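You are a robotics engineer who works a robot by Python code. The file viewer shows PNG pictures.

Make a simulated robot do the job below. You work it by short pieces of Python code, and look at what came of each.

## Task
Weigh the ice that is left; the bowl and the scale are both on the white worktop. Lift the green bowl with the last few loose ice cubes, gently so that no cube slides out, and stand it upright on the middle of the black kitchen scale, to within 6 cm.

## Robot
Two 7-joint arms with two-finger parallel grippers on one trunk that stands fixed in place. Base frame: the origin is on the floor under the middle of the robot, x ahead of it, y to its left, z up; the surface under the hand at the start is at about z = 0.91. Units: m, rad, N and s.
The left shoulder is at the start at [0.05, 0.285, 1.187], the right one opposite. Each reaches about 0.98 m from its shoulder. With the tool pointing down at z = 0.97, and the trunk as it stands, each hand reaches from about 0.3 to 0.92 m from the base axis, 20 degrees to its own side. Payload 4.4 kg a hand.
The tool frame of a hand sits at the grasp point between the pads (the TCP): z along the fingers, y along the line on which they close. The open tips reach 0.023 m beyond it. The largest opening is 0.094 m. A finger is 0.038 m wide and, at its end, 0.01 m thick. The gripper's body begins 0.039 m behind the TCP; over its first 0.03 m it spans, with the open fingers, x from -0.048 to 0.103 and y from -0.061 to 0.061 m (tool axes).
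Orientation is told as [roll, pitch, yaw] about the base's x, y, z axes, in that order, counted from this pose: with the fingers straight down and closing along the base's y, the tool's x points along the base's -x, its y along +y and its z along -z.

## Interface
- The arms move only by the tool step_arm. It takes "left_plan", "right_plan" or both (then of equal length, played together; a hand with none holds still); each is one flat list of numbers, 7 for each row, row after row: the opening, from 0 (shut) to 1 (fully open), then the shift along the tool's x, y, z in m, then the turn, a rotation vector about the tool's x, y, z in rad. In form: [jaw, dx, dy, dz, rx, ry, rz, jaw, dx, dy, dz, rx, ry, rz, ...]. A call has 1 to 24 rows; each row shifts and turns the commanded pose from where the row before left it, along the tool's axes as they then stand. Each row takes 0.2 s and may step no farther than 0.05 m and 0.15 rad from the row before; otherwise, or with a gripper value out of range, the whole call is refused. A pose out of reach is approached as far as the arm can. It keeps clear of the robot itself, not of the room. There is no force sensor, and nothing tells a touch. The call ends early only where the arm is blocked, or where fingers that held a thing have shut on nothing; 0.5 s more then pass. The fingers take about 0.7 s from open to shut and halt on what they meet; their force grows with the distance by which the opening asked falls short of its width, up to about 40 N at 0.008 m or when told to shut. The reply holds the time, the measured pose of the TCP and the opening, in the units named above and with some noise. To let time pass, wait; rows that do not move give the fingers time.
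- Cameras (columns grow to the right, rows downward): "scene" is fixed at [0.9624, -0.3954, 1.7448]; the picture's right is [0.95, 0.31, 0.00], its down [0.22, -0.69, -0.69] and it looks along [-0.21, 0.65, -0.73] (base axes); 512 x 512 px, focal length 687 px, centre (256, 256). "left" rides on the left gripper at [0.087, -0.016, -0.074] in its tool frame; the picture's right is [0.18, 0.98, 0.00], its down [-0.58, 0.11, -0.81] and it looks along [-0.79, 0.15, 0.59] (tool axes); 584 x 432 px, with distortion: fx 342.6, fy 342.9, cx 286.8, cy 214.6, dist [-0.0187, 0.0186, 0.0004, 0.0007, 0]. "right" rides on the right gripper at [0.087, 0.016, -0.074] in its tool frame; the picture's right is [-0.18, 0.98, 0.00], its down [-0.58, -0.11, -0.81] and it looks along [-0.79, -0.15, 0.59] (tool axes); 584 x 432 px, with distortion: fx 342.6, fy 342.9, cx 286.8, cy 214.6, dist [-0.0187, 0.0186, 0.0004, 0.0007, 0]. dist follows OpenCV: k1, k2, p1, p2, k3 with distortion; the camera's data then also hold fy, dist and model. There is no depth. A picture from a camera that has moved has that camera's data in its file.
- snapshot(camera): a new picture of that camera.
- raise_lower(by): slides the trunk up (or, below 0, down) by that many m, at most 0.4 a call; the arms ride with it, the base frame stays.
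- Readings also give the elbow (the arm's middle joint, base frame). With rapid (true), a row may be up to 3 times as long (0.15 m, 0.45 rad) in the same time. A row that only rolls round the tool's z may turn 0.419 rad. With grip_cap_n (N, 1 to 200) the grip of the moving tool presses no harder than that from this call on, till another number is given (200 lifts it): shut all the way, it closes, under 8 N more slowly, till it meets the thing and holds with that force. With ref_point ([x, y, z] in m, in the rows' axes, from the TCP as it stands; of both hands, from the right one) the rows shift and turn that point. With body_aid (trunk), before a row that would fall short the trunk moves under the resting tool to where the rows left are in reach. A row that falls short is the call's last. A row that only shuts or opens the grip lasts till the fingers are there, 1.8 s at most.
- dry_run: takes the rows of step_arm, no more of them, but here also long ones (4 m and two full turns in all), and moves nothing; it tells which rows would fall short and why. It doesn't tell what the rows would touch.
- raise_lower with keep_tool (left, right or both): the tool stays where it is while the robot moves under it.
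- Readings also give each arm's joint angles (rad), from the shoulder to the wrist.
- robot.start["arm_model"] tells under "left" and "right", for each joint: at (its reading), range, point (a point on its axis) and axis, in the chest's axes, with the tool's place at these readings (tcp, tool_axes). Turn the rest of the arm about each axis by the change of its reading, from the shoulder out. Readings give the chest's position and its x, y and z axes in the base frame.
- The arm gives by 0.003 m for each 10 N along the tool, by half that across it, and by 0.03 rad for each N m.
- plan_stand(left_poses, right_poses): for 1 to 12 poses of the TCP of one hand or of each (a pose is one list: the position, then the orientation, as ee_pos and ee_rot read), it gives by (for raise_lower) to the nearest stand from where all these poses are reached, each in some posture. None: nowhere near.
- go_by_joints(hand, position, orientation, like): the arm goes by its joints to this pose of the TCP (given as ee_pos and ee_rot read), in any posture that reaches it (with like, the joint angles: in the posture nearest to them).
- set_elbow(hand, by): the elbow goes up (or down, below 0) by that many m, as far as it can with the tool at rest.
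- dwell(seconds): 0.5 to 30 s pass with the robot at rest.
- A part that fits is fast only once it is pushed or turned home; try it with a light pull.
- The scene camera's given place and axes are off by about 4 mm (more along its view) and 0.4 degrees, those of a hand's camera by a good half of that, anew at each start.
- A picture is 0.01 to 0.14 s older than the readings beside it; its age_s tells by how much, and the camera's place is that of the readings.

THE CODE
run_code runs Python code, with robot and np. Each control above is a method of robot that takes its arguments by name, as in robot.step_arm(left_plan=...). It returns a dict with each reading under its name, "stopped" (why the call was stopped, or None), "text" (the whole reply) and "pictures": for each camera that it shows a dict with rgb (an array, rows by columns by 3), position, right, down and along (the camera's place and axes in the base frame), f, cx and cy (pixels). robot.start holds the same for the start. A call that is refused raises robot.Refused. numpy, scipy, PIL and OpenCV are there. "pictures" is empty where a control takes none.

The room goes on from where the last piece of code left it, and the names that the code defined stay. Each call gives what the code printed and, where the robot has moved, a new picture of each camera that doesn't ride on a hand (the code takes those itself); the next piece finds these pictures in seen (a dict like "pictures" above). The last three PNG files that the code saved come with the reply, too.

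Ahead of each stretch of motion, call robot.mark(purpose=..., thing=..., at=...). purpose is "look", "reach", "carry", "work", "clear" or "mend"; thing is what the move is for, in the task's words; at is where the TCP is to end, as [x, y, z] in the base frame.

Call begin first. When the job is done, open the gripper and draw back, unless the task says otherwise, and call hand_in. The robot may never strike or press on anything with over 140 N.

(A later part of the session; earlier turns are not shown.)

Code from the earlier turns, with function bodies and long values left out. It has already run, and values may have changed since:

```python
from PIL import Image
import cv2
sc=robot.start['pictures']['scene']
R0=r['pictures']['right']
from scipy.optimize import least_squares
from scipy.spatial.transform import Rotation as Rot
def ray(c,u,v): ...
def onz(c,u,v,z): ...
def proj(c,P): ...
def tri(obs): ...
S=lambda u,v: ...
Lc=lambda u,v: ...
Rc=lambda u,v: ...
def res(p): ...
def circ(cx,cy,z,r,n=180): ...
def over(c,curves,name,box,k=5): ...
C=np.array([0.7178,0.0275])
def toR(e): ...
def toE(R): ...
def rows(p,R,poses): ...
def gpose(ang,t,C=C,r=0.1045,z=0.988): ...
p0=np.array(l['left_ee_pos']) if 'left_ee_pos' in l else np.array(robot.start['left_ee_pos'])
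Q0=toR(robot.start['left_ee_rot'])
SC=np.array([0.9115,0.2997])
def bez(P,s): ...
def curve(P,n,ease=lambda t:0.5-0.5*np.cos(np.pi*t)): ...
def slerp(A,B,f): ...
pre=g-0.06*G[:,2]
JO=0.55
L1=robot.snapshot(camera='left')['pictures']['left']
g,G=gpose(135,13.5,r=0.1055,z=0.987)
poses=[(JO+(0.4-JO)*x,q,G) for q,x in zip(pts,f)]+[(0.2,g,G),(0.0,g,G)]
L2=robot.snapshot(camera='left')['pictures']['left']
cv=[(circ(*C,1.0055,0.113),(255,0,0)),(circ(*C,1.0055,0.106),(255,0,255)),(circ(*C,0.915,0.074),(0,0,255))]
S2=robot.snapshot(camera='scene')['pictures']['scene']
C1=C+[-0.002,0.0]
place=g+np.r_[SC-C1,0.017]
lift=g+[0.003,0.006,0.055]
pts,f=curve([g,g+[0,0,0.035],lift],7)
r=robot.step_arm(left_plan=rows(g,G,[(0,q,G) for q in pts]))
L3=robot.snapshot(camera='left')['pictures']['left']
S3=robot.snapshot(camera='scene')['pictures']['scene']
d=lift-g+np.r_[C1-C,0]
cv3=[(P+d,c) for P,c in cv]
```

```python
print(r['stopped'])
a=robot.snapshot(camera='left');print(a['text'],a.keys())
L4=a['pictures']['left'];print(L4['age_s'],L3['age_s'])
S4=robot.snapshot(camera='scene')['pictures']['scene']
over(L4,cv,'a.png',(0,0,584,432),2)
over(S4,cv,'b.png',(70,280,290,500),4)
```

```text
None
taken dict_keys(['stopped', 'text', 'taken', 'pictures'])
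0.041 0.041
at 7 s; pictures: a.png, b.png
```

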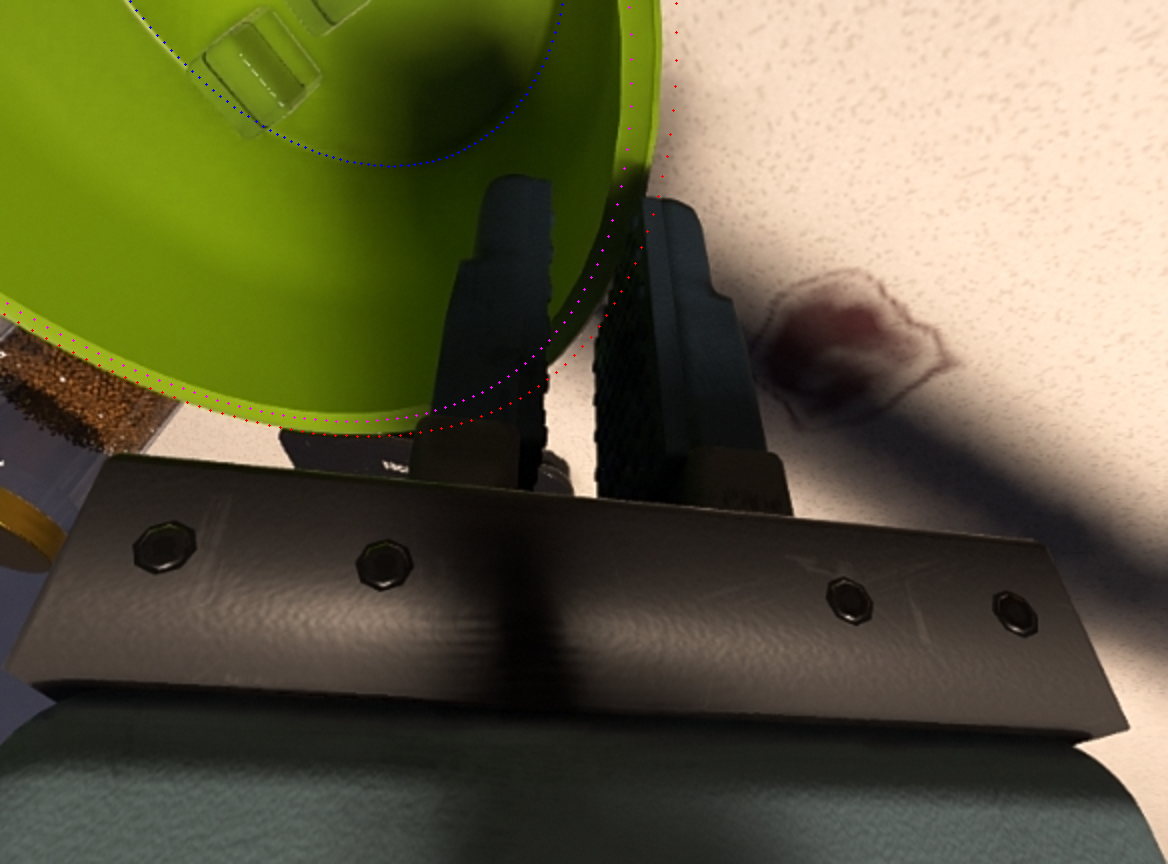

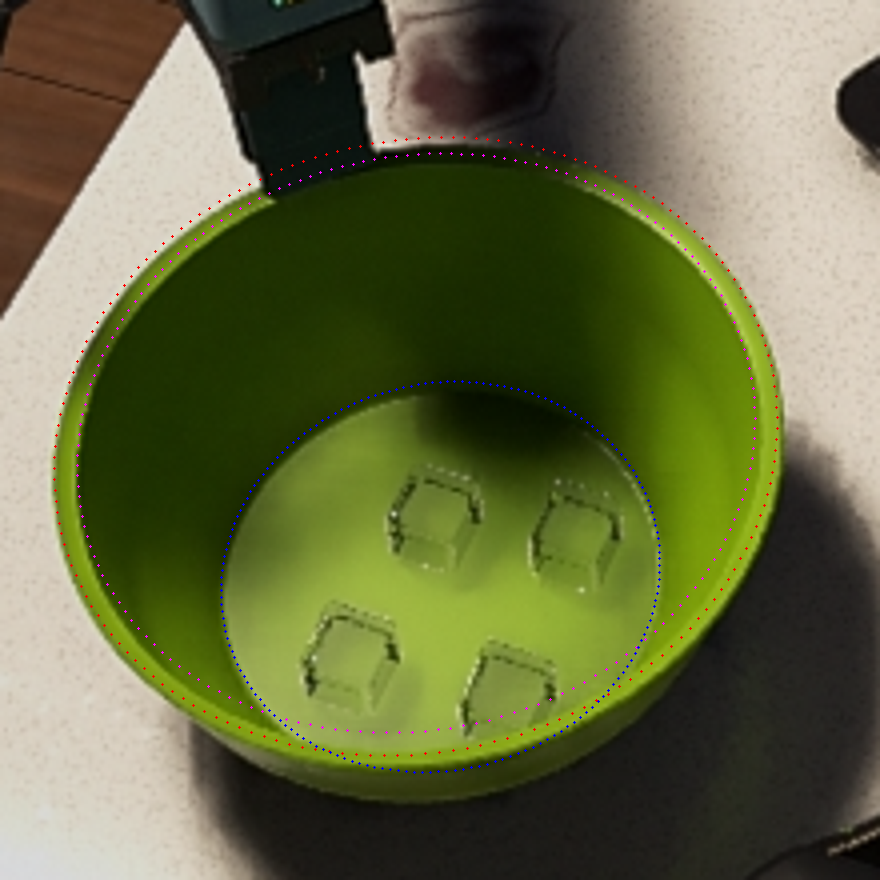

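```python
a=robot.dwell(seconds=0.5);print(a['text'])
def green_edge(c,cen,z,angs,r0=0.10,r1=0.128):
    im=c['rgb'].astype(np.float32);out=[]
    gr=(im[...,1]-im[...,2])/(im[...,1]+im[...,2]+8)
    for a_ in np.radians(angs):
        rr=np.linspace(r0,r1,113)
        P=np.stack([cen[0]+rr*np.cos(a_),cen[1]+rr*np.sin(a_),z+0*rr],1)
        uv=(proj(c,P)-0.5).astype(np.float32)
        if uv.min()<1 or uv[:,0].max()>im.shape[1]-2 or uv[:,1].max()>im.shape[0]-2: continue
        v=cv2.remap(gr,uv[None,:,0],uv[None,:,1],cv2.INTER_LINEAR)[0]
        k=np.where(v>0.4)[0]
        if len(k) and k[-1]<110: out.append(P[k[-1]])
    return np.array(out)
def fitc(P):
    f=least_squares(lambda p:np.hypot(P[:,0]-p[0],P[:,1]-p[1])-p[2],[*P[:,:2].mean(0),.11],loss='soft_l1',f_scale=0.001);return f.x,len(P),np.median(abs(f.fun))
angs=np.r_[np.arange(0,85,5),np.arange(165,250,5)]
for c in (sc,S2,S4): print(fitc(green_edge(c,C,1.0055,angs)))
```

```text
time: 7.8
left_ee_pos: [0.6469, 0.1095, 1.0403]
left_ee_rot: [-0.234, -0.003, 0.788]
left_width: 0.0
left_joint angles: [1.564, 0.536, -1.532, 1.637, -1.651, 1.384, -1.246]
left_elbow: [0.4206, 0.4833, 1.182]
right_ee_pos: [0.5749, -0.1328, 1.149]
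right_ee_rot: [0.0, 0.0, -0.001]
right_width: 0.0941
right_joint angles: [1.585, 0.541, -1.29, 1.738, -1.51, 1.854, -1.932]
right_elbow: [0.4198, -0.4813, 1.1987]
trunk travel left (down, up): [-0.267, 0.297]
chest position: [-0.0006, 0.0006, 1.1871]
chest axes: [[1.0, 0.0, 0.0], [0.0, 1.0, 0.0], [0.0, 0.0, 1.0]]
(array([0.7178, 0.0261, 0.113 ]), 34, np.float64(0.00036484806863966435))
(array([0.7154, 0.0254, 0.113 ]), 34, np.float64(0.00030309327006992903))
(array([0.7205, 0.0239, 0.1131]), 34, np.float64(0.00023530756148447407))
at 8 s; pictures: scene
```

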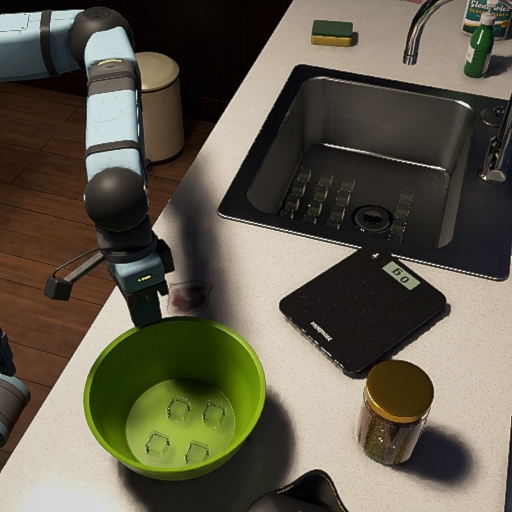

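```python
C2=np.array([0.7205,0.0250])
Gold=G.copy()
g,G=gpose(135,16.5,C=C2,r=0.1032,z=0.986)
pts,f=curve([lift,g-0.035*G[:,2],g],6)
poses=[(0.45,lift,Gold)]+[(0.45,q,slerp(Gold,G,x)) for q,x in zip(pts,f)]+[(0.0,g,G)]
robot.mark(purpose='mend',thing='green bowl',at=list(map(float,g)))
r=robot.step_arm(left_plan=rows(lift,Gold,poses));print(r['text'],g,toE(G))
r=robot.step_arm(left_plan=[0.0]*14);print(r['time'],r['left_width'],r['stopped'])
L5=robot.snapshot(camera='left')['pictures']['left']
S5=robot.snapshot(camera='scene')['pictures']['scene']
cv=[(circ(*C2,1.0055,0.113),(255,0,0)),(circ(*C2,1.0055,0.106),(255,0,255)),(circ(*C2,0.915,0.074),(0,0,255))]
over(L5,cv,'a.png',(0,0,584,432),2)
over(S5,cv,'b.png',(70,280,290,500),4)
print(fitc(green_edge(S5,C2,1.0055,angs)))
```

```text
time: 10.6
left_ee_pos: [0.6494, 0.0987, 0.9863]
left_ee_rot: [-0.286, 0.002, 0.791]
left_width: 0.0079
left_joint angles: [1.492, 0.532, -1.574, 1.642, -1.737, 1.26, -1.223]
left_elbow: [0.419, 0.4791, 1.158]
right_ee_pos: [0.5749, -0.1327, 1.1491]
right_ee_rot: [0.0, 0.0, -0.001]
right_width: 0.0941
right_joint angles: [1.583, 0.541, -1.29, 1.74, -1.51, 1.852, -1.932]
right_elbow: [0.4198, -0.4813, 1.1987]
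left joints allow a turn about the tool's z of: [1.745, -4.712]
trunk travel left (down, up): [-0.267, 0.297]
chest position: [-0.0006, 0.0007, 1.1879]
chest axes: [[1.0, 0.0, 0.0], [0.0, 1.0, -0.0001], [0.0, 0.0001, 1.0]] [0.6475 0.098  0.986 ] [-0.288   0.      0.7854]
11.1 0.0079 None
(array([0.7187, 0.022 , 0.113 ]), 34, np.float64(0.00026722144779599277))
at 11 s; pictures: scene, a.png, b.png
```

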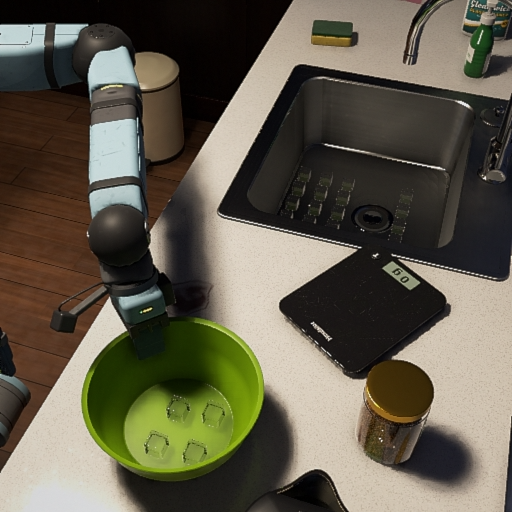

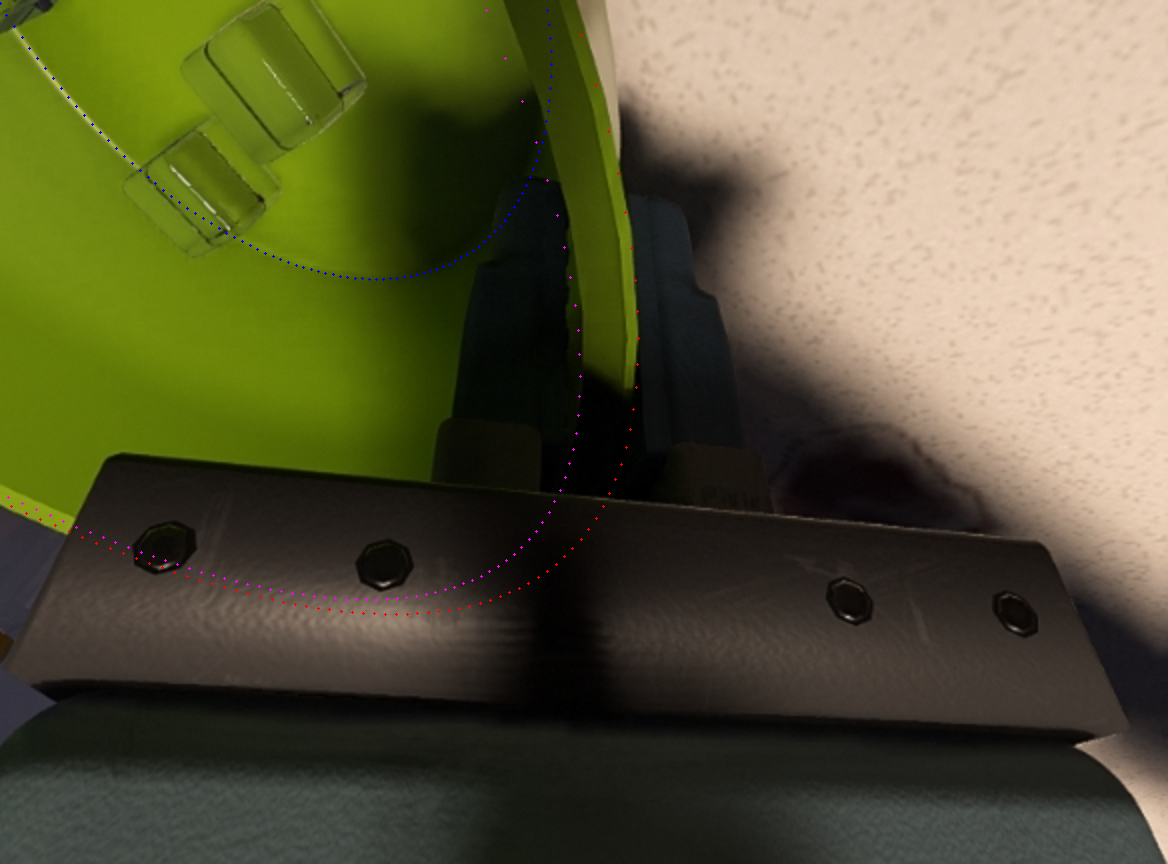

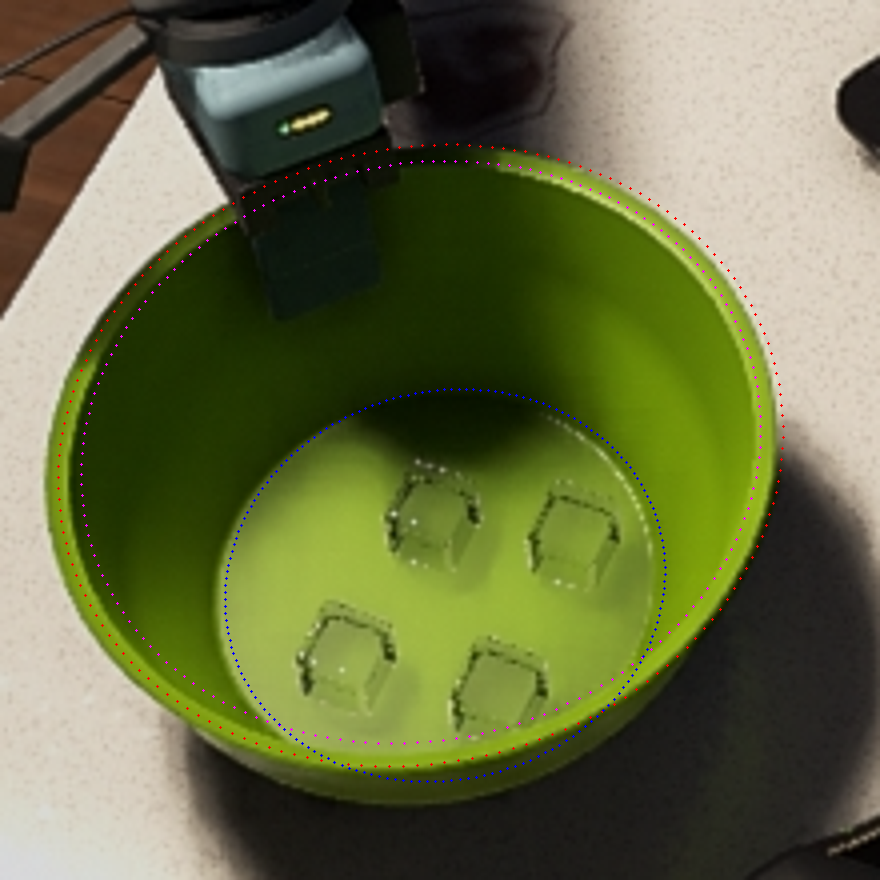

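```python
C3=np.array([0.7187,0.0232])
place=g+np.r_[SC-C3,0.017]
robot.mark(purpose='carry',thing='green bowl',at=list(map(float,place)))
lift=g+[0.0,0.002,0.048]
pts,f=curve([g,g+[0,0,0.035],lift],8)
r=robot.step_arm(left_plan=rows(g,G,[(0,q,G) for q in pts]));print(r['text'],lift)
L6=robot.snapshot(camera='left')['pictures']['left']
S6=robot.snapshot(camera='scene')['pictures']['scene']
d=lift-g+np.r_[C3-C2,0]
cv3=[(P+d,c) for P,c in cv]
over(L6,cv3,'a.png',(0,0,584,432),2)
over(S6,cv3,'b.png',(60,260,280,480),4)
```

```text
time: 13.1
left_ee_pos: [0.6487, 0.1008, 1.0325]
left_ee_rot: [-0.286, 0.0, 0.787]
left_width: 0.0078
left_joint angles: [1.548, 0.538, -1.538, 1.651, -1.682, 1.323, -1.232]
left_elbow: [0.4193, 0.4805, 1.1811]
right_ee_pos: [0.5751, -0.1327, 1.149]
right_ee_rot: [0.0, 0.0, -0.001]
right_width: 0.0941
right_joint angles: [1.583, 0.541, -1.29, 1.74, -1.51, 1.852, -1.932]
right_elbow: [0.4198, -0.4813, 1.1987]
left joints allow a turn about the tool's z of: [1.745, -4.189]
trunk travel left (down, up): [-0.267, 0.297]
chest position: [-0.0004, 0.0007, 1.1879]
chest axes: [[1.0, 0.0, -0.0002], [0.0, 1.0, -0.0001], [0.0002, 0.0001, 1.0]] [0.6475 0.1    1.034 ]
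at 13 s; pictures: scene, a.png, b.png
```

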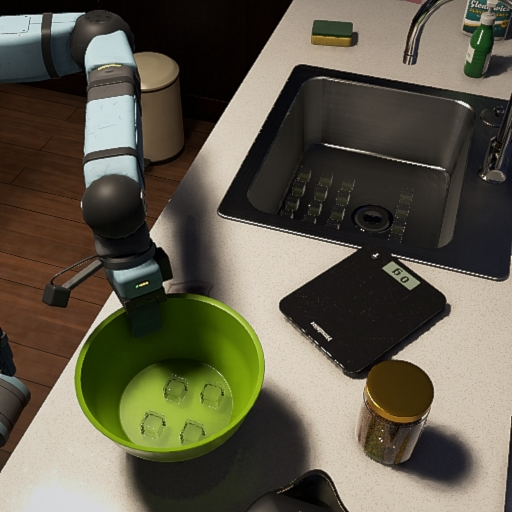

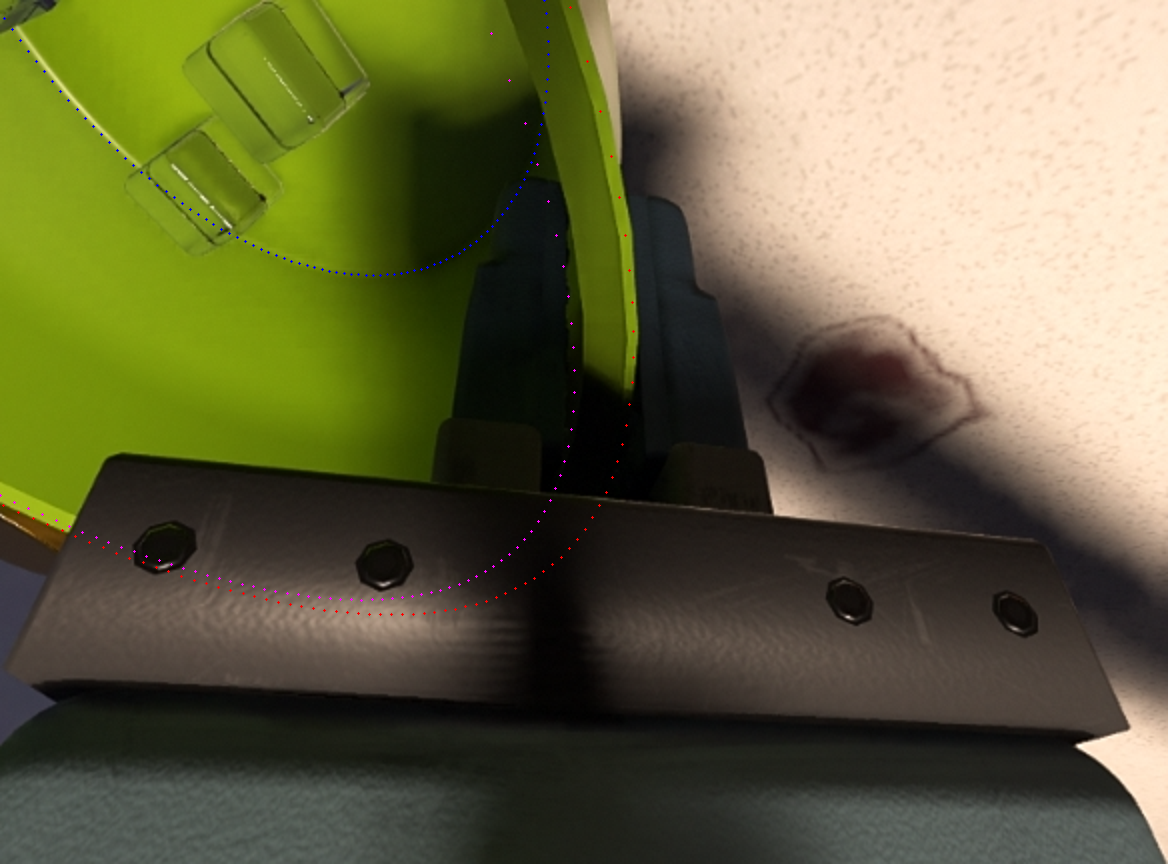

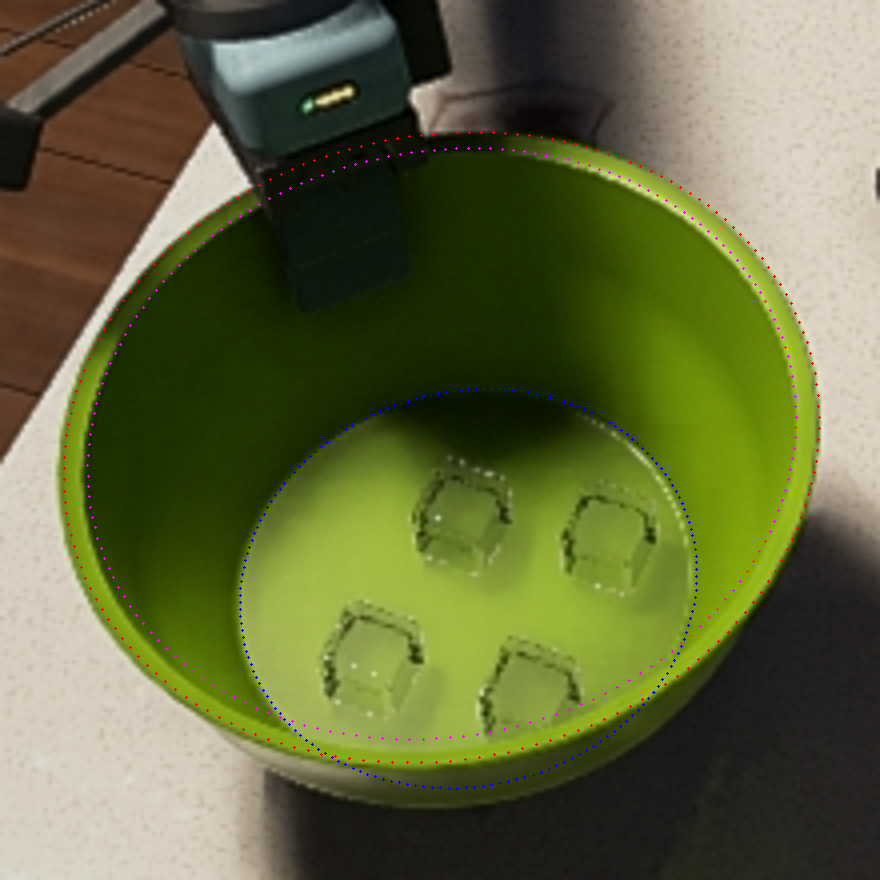

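```python
place=g+np.r_[SC-C3,0.0175]
n=24
xy,_=curve([lift,(lift+place)/2+[-0.035,0.025,0],place],20)
xy=xy+[place]*4
sm=lambda t:0.5-0.5*np.cos(np.pi*np.clip(t,0,1))
pts=[np.r_[xy[i][:2],lift[2]+(place[2]-lift[2])*sm((i+1-16)/8)] for i in range(n)]
print('jar gap',min(np.linalg.norm(q[:2]-g[:2]+C3-[0.987,0.092]) for q in pts)-0.113-0.043)
plan=rows(lift,G,[(0,q,G) for q in pts])
t=robot.dry_run(left_plan=plan)['text'];print(t)
if t.startswith('every row'):
    robot.mark(purpose='carry',thing='green bowl',at=list(map(float,place)))
    r=robot.step_arm(left_plan=plan);print(r['text'],place)
L7=robot.snapshot(camera='left')['pictures']['left']
S7=robot.snapshot(camera='scene')['pictures']['scene']
d=place-g+np.r_[C3-C2,0]
cv3=[(P+d,c) for P,c in cv]
over(L7,cv3,'a.png',(0,0,584,432),2)
over(S7,cv3,'b.png',(250,160,480,390),4)
```

```text
jar gap 0.0448964131957062
every row is in reach
time: 18.1
left_ee_pos: [0.8407, 0.3748, 1.0046]
left_ee_rot: [-0.29, 0.001, 0.787]
left_width: 0.0078
left_joint angles: [1.496, 0.559, -1.471, 0.817, -1.51, 1.321, -2.119]
left_elbow: [0.4157, 0.4891, 1.1593]
right_ee_pos: [0.5751, -0.1327, 1.149]
right_ee_rot: [0.0, 0.0, -0.001]
right_width: 0.0941
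right_joint angles: [1.585, 0.541, -1.29, 1.738, -1.51, 1.854, -1.932]
right_elbow: [0.4198, -0.4813, 1.1987]
left joints allow a turn about the tool's z of: [0.873, -5.061]
trunk travel left (down, up): [-0.267, 0.297]
chest position: [-0.0004, 0.0006, 1.1871]
chest axes: [[1.0, 0.0, -0.0002], [0.0, 1.0, -0.0001], [0.0002, 0.0001, 1.0]] [0.8403 0.3745 1.0035]
at 18 s; pictures: scene, a.png, b.png
```

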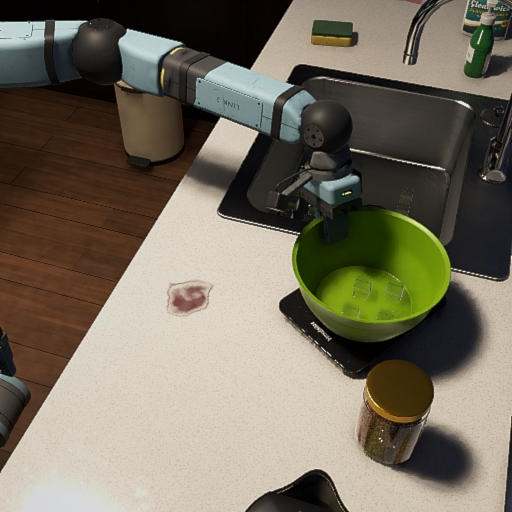

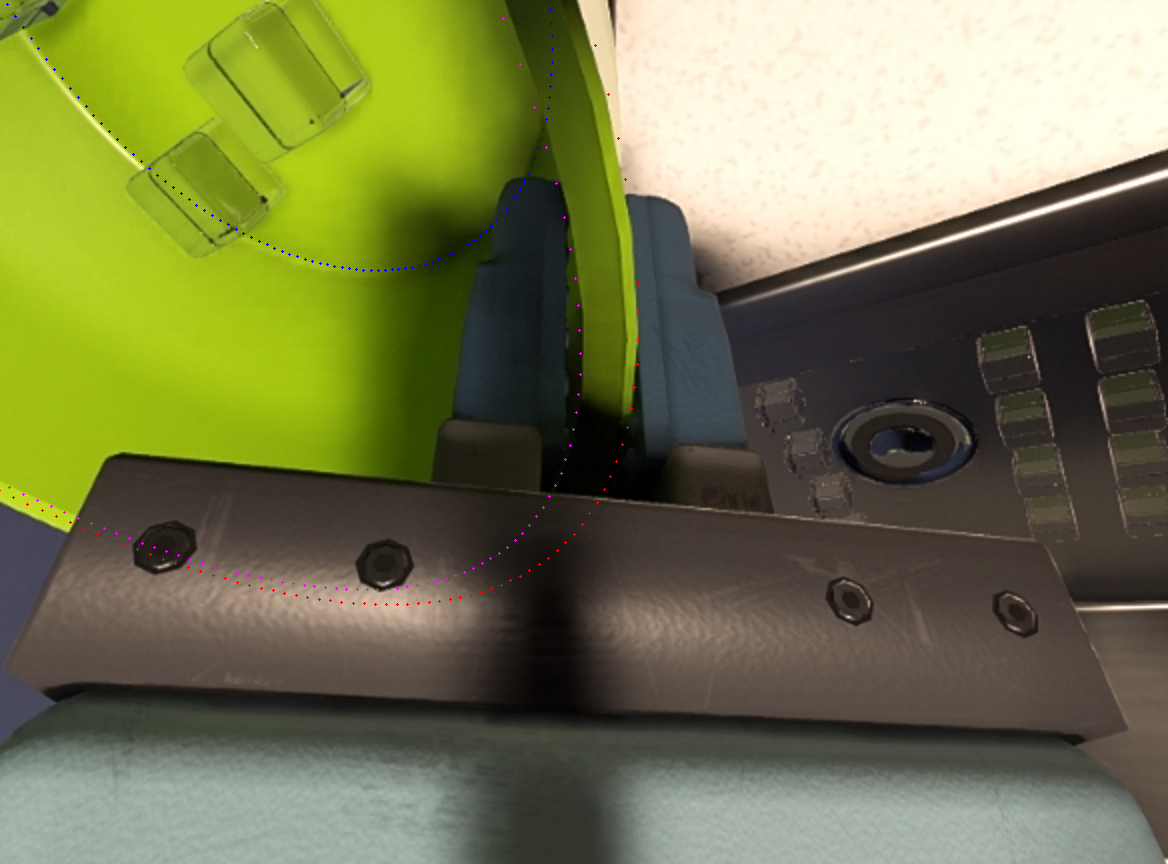

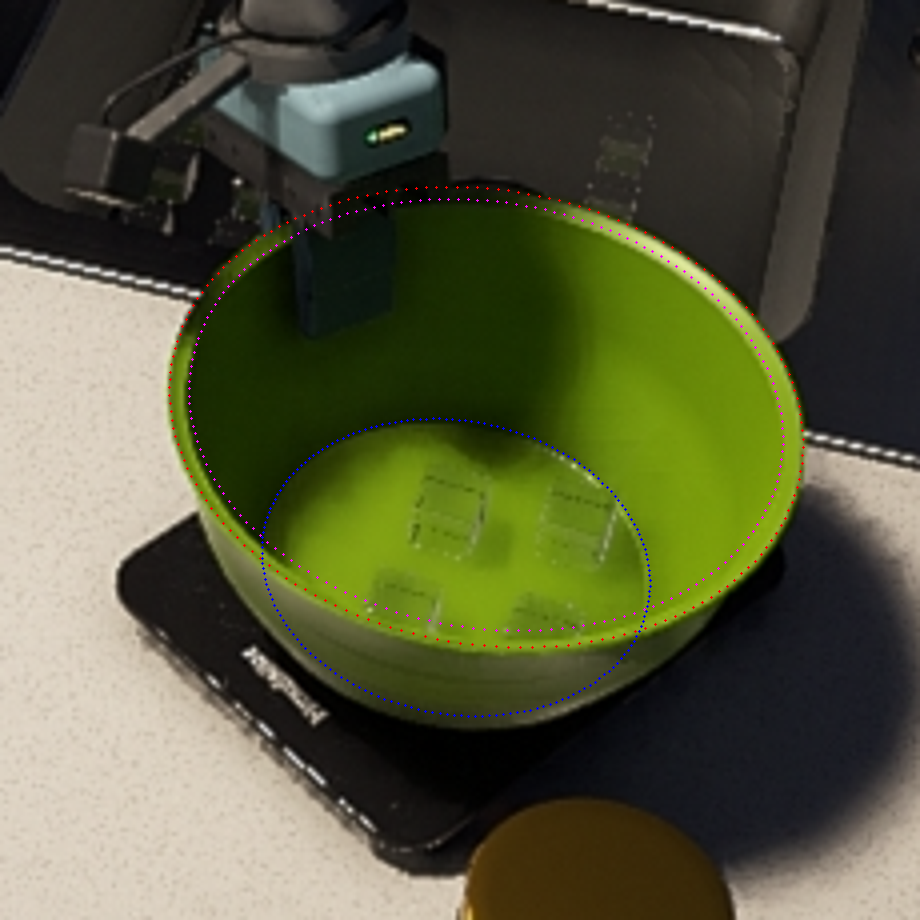

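```python
pl=place+[0,0,-0.0012]
end=pl+[-0.13,0.03,0.16]
pts,f=curve([pl,pl-0.09*G[:,2],pl-0.14*G[:,2],end],10)
poses=[(0,pl,G),(0.4,pl,G)]+[(0.4+0.6*np.clip((x-0.3)/0.6,0,1),q,G) for q,x in zip(pts,f)]
robot.mark(purpose='clear',thing='green bowl',at=list(map(float,end)))
r=robot.step_arm(left_plan=rows(place,G,poses));print(r['text'])
L8=robot.snapshot(camera='left')['pictures']['left']
S8=robot.snapshot(camera='scene')['pictures']['scene']
R8=robot.snapshot(camera='right')['pictures']['right']
over(L8,cv3,'a.png',(0,0,584,432),2)
over(S8,cv3,'b.png',(250,160,480,390),4)
Image.fromarray(np.hstack([R0['rgb'],R8['rgb']])).save('c.png')
fc=fitc(green_edge(S8,SC,1.023,np.arange(-10,200,5)));print(fc,'off',np.linalg.norm(fc[0][:2]-SC))
```

```text
time: 21.1
left_ee_pos: [0.7098, 0.4035, 1.1634]
left_ee_rot: [-0.291, -0.004, 0.789]
left_width: 0.0939
left_joint angles: [1.702, 0.899, -1.445, 1.379, -1.454, 1.529, -1.857]
left_elbow: [0.3261, 0.6023, 1.2242]
right_ee_pos: [0.5749, -0.1328, 1.1491]
right_ee_rot: [0.0, 0.0, -0.001]
right_width: 0.0941
right_joint angles: [1.588, 0.539, -1.288, 1.737, -1.506, 1.855, -1.932]
right_elbow: [0.4205, -0.4865, 1.1963]
left joints allow a turn about the tool's z of: [1.047, -4.887]
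trunk travel left (down, up): [-0.267, 0.297]
chest position: [0.0003, 0.0003, 1.1848]
chest axes: [[1.0, 0.0, 0.0001], [0.0, 1.0, 0.0001], [-0.0001, -0.0001, 1.0]]
(array([0.9113, 0.3014, 0.1136]), 42, np.float64(0.000770196645336188)) off 0.0017040729226562412
at 21 s; pictures: scene, a.png, b.png, c.png
```

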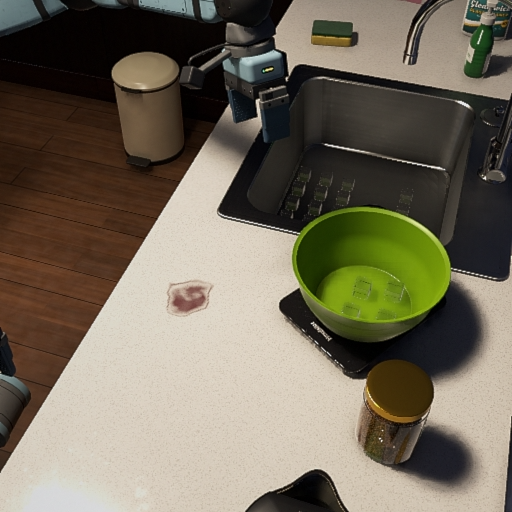

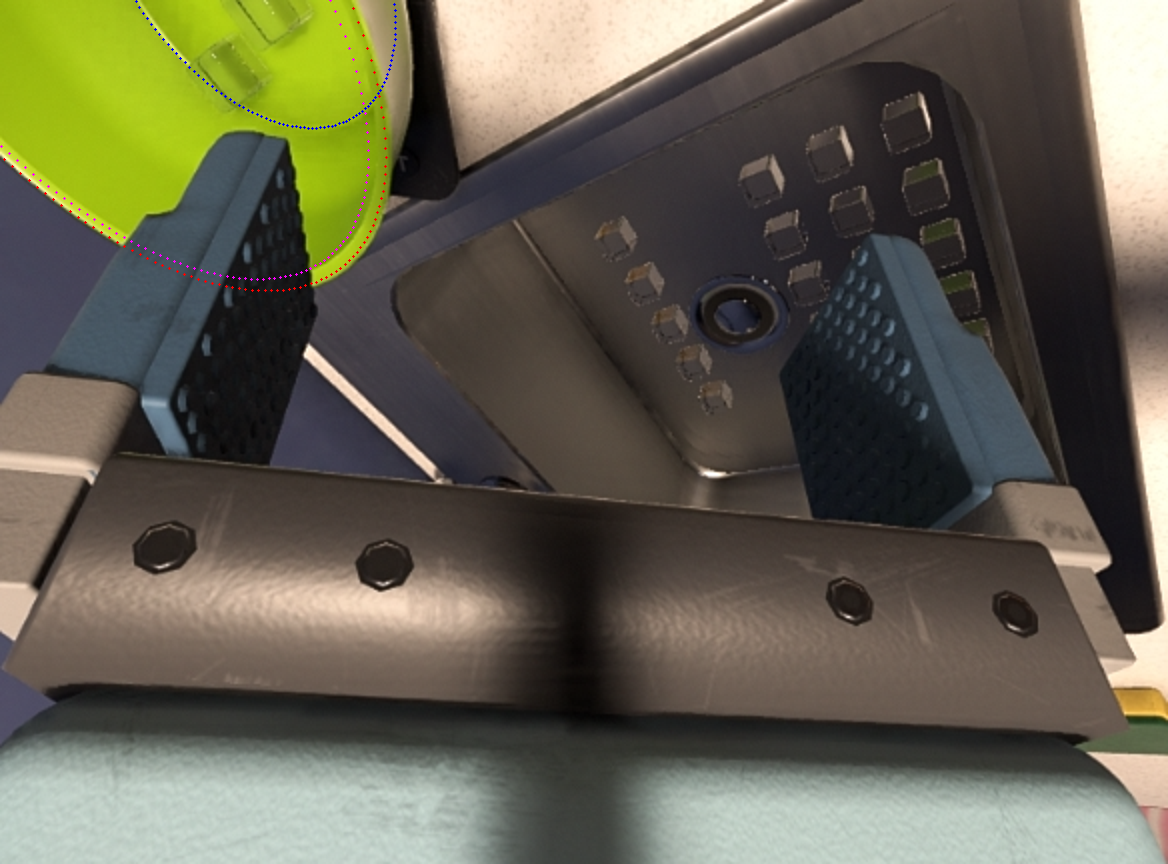

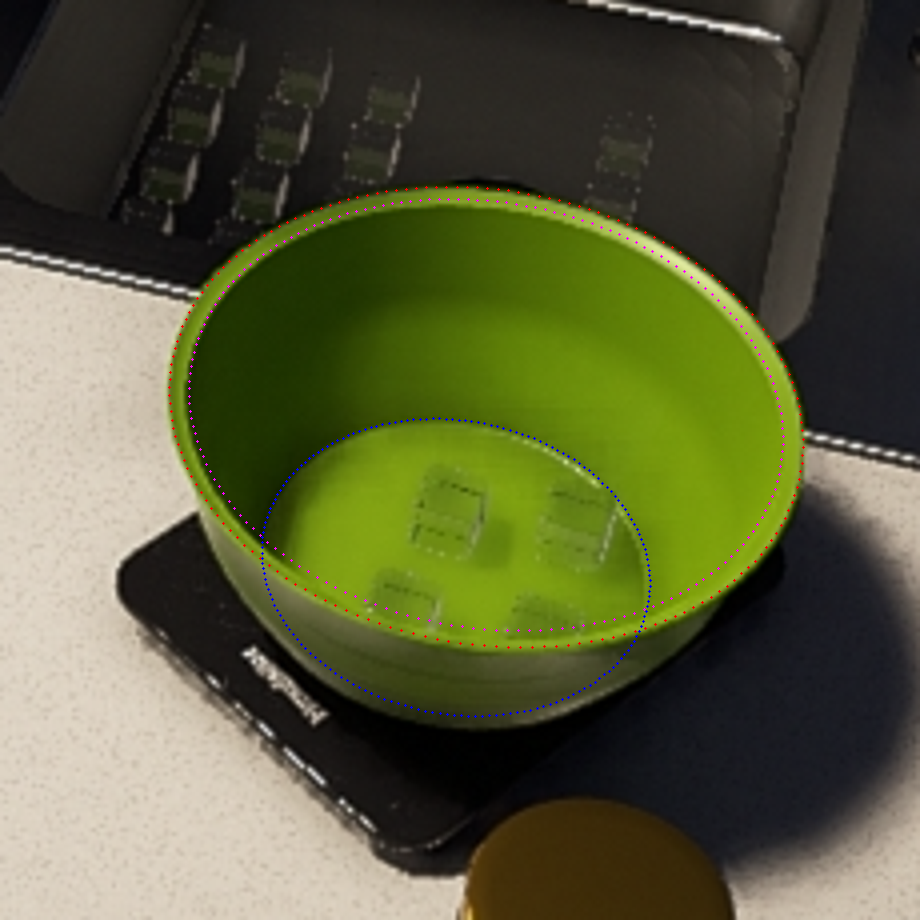

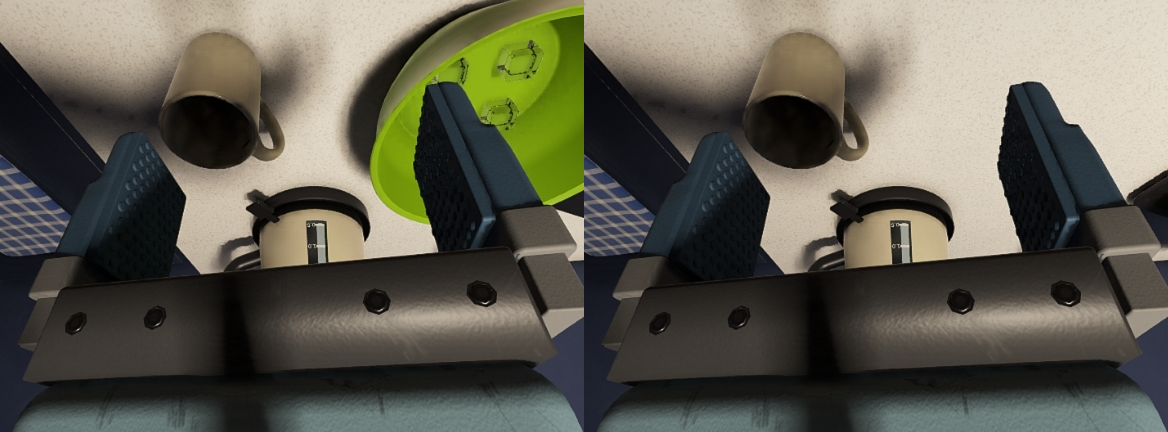

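Request:
hand_in()

```text
Handed in.
```

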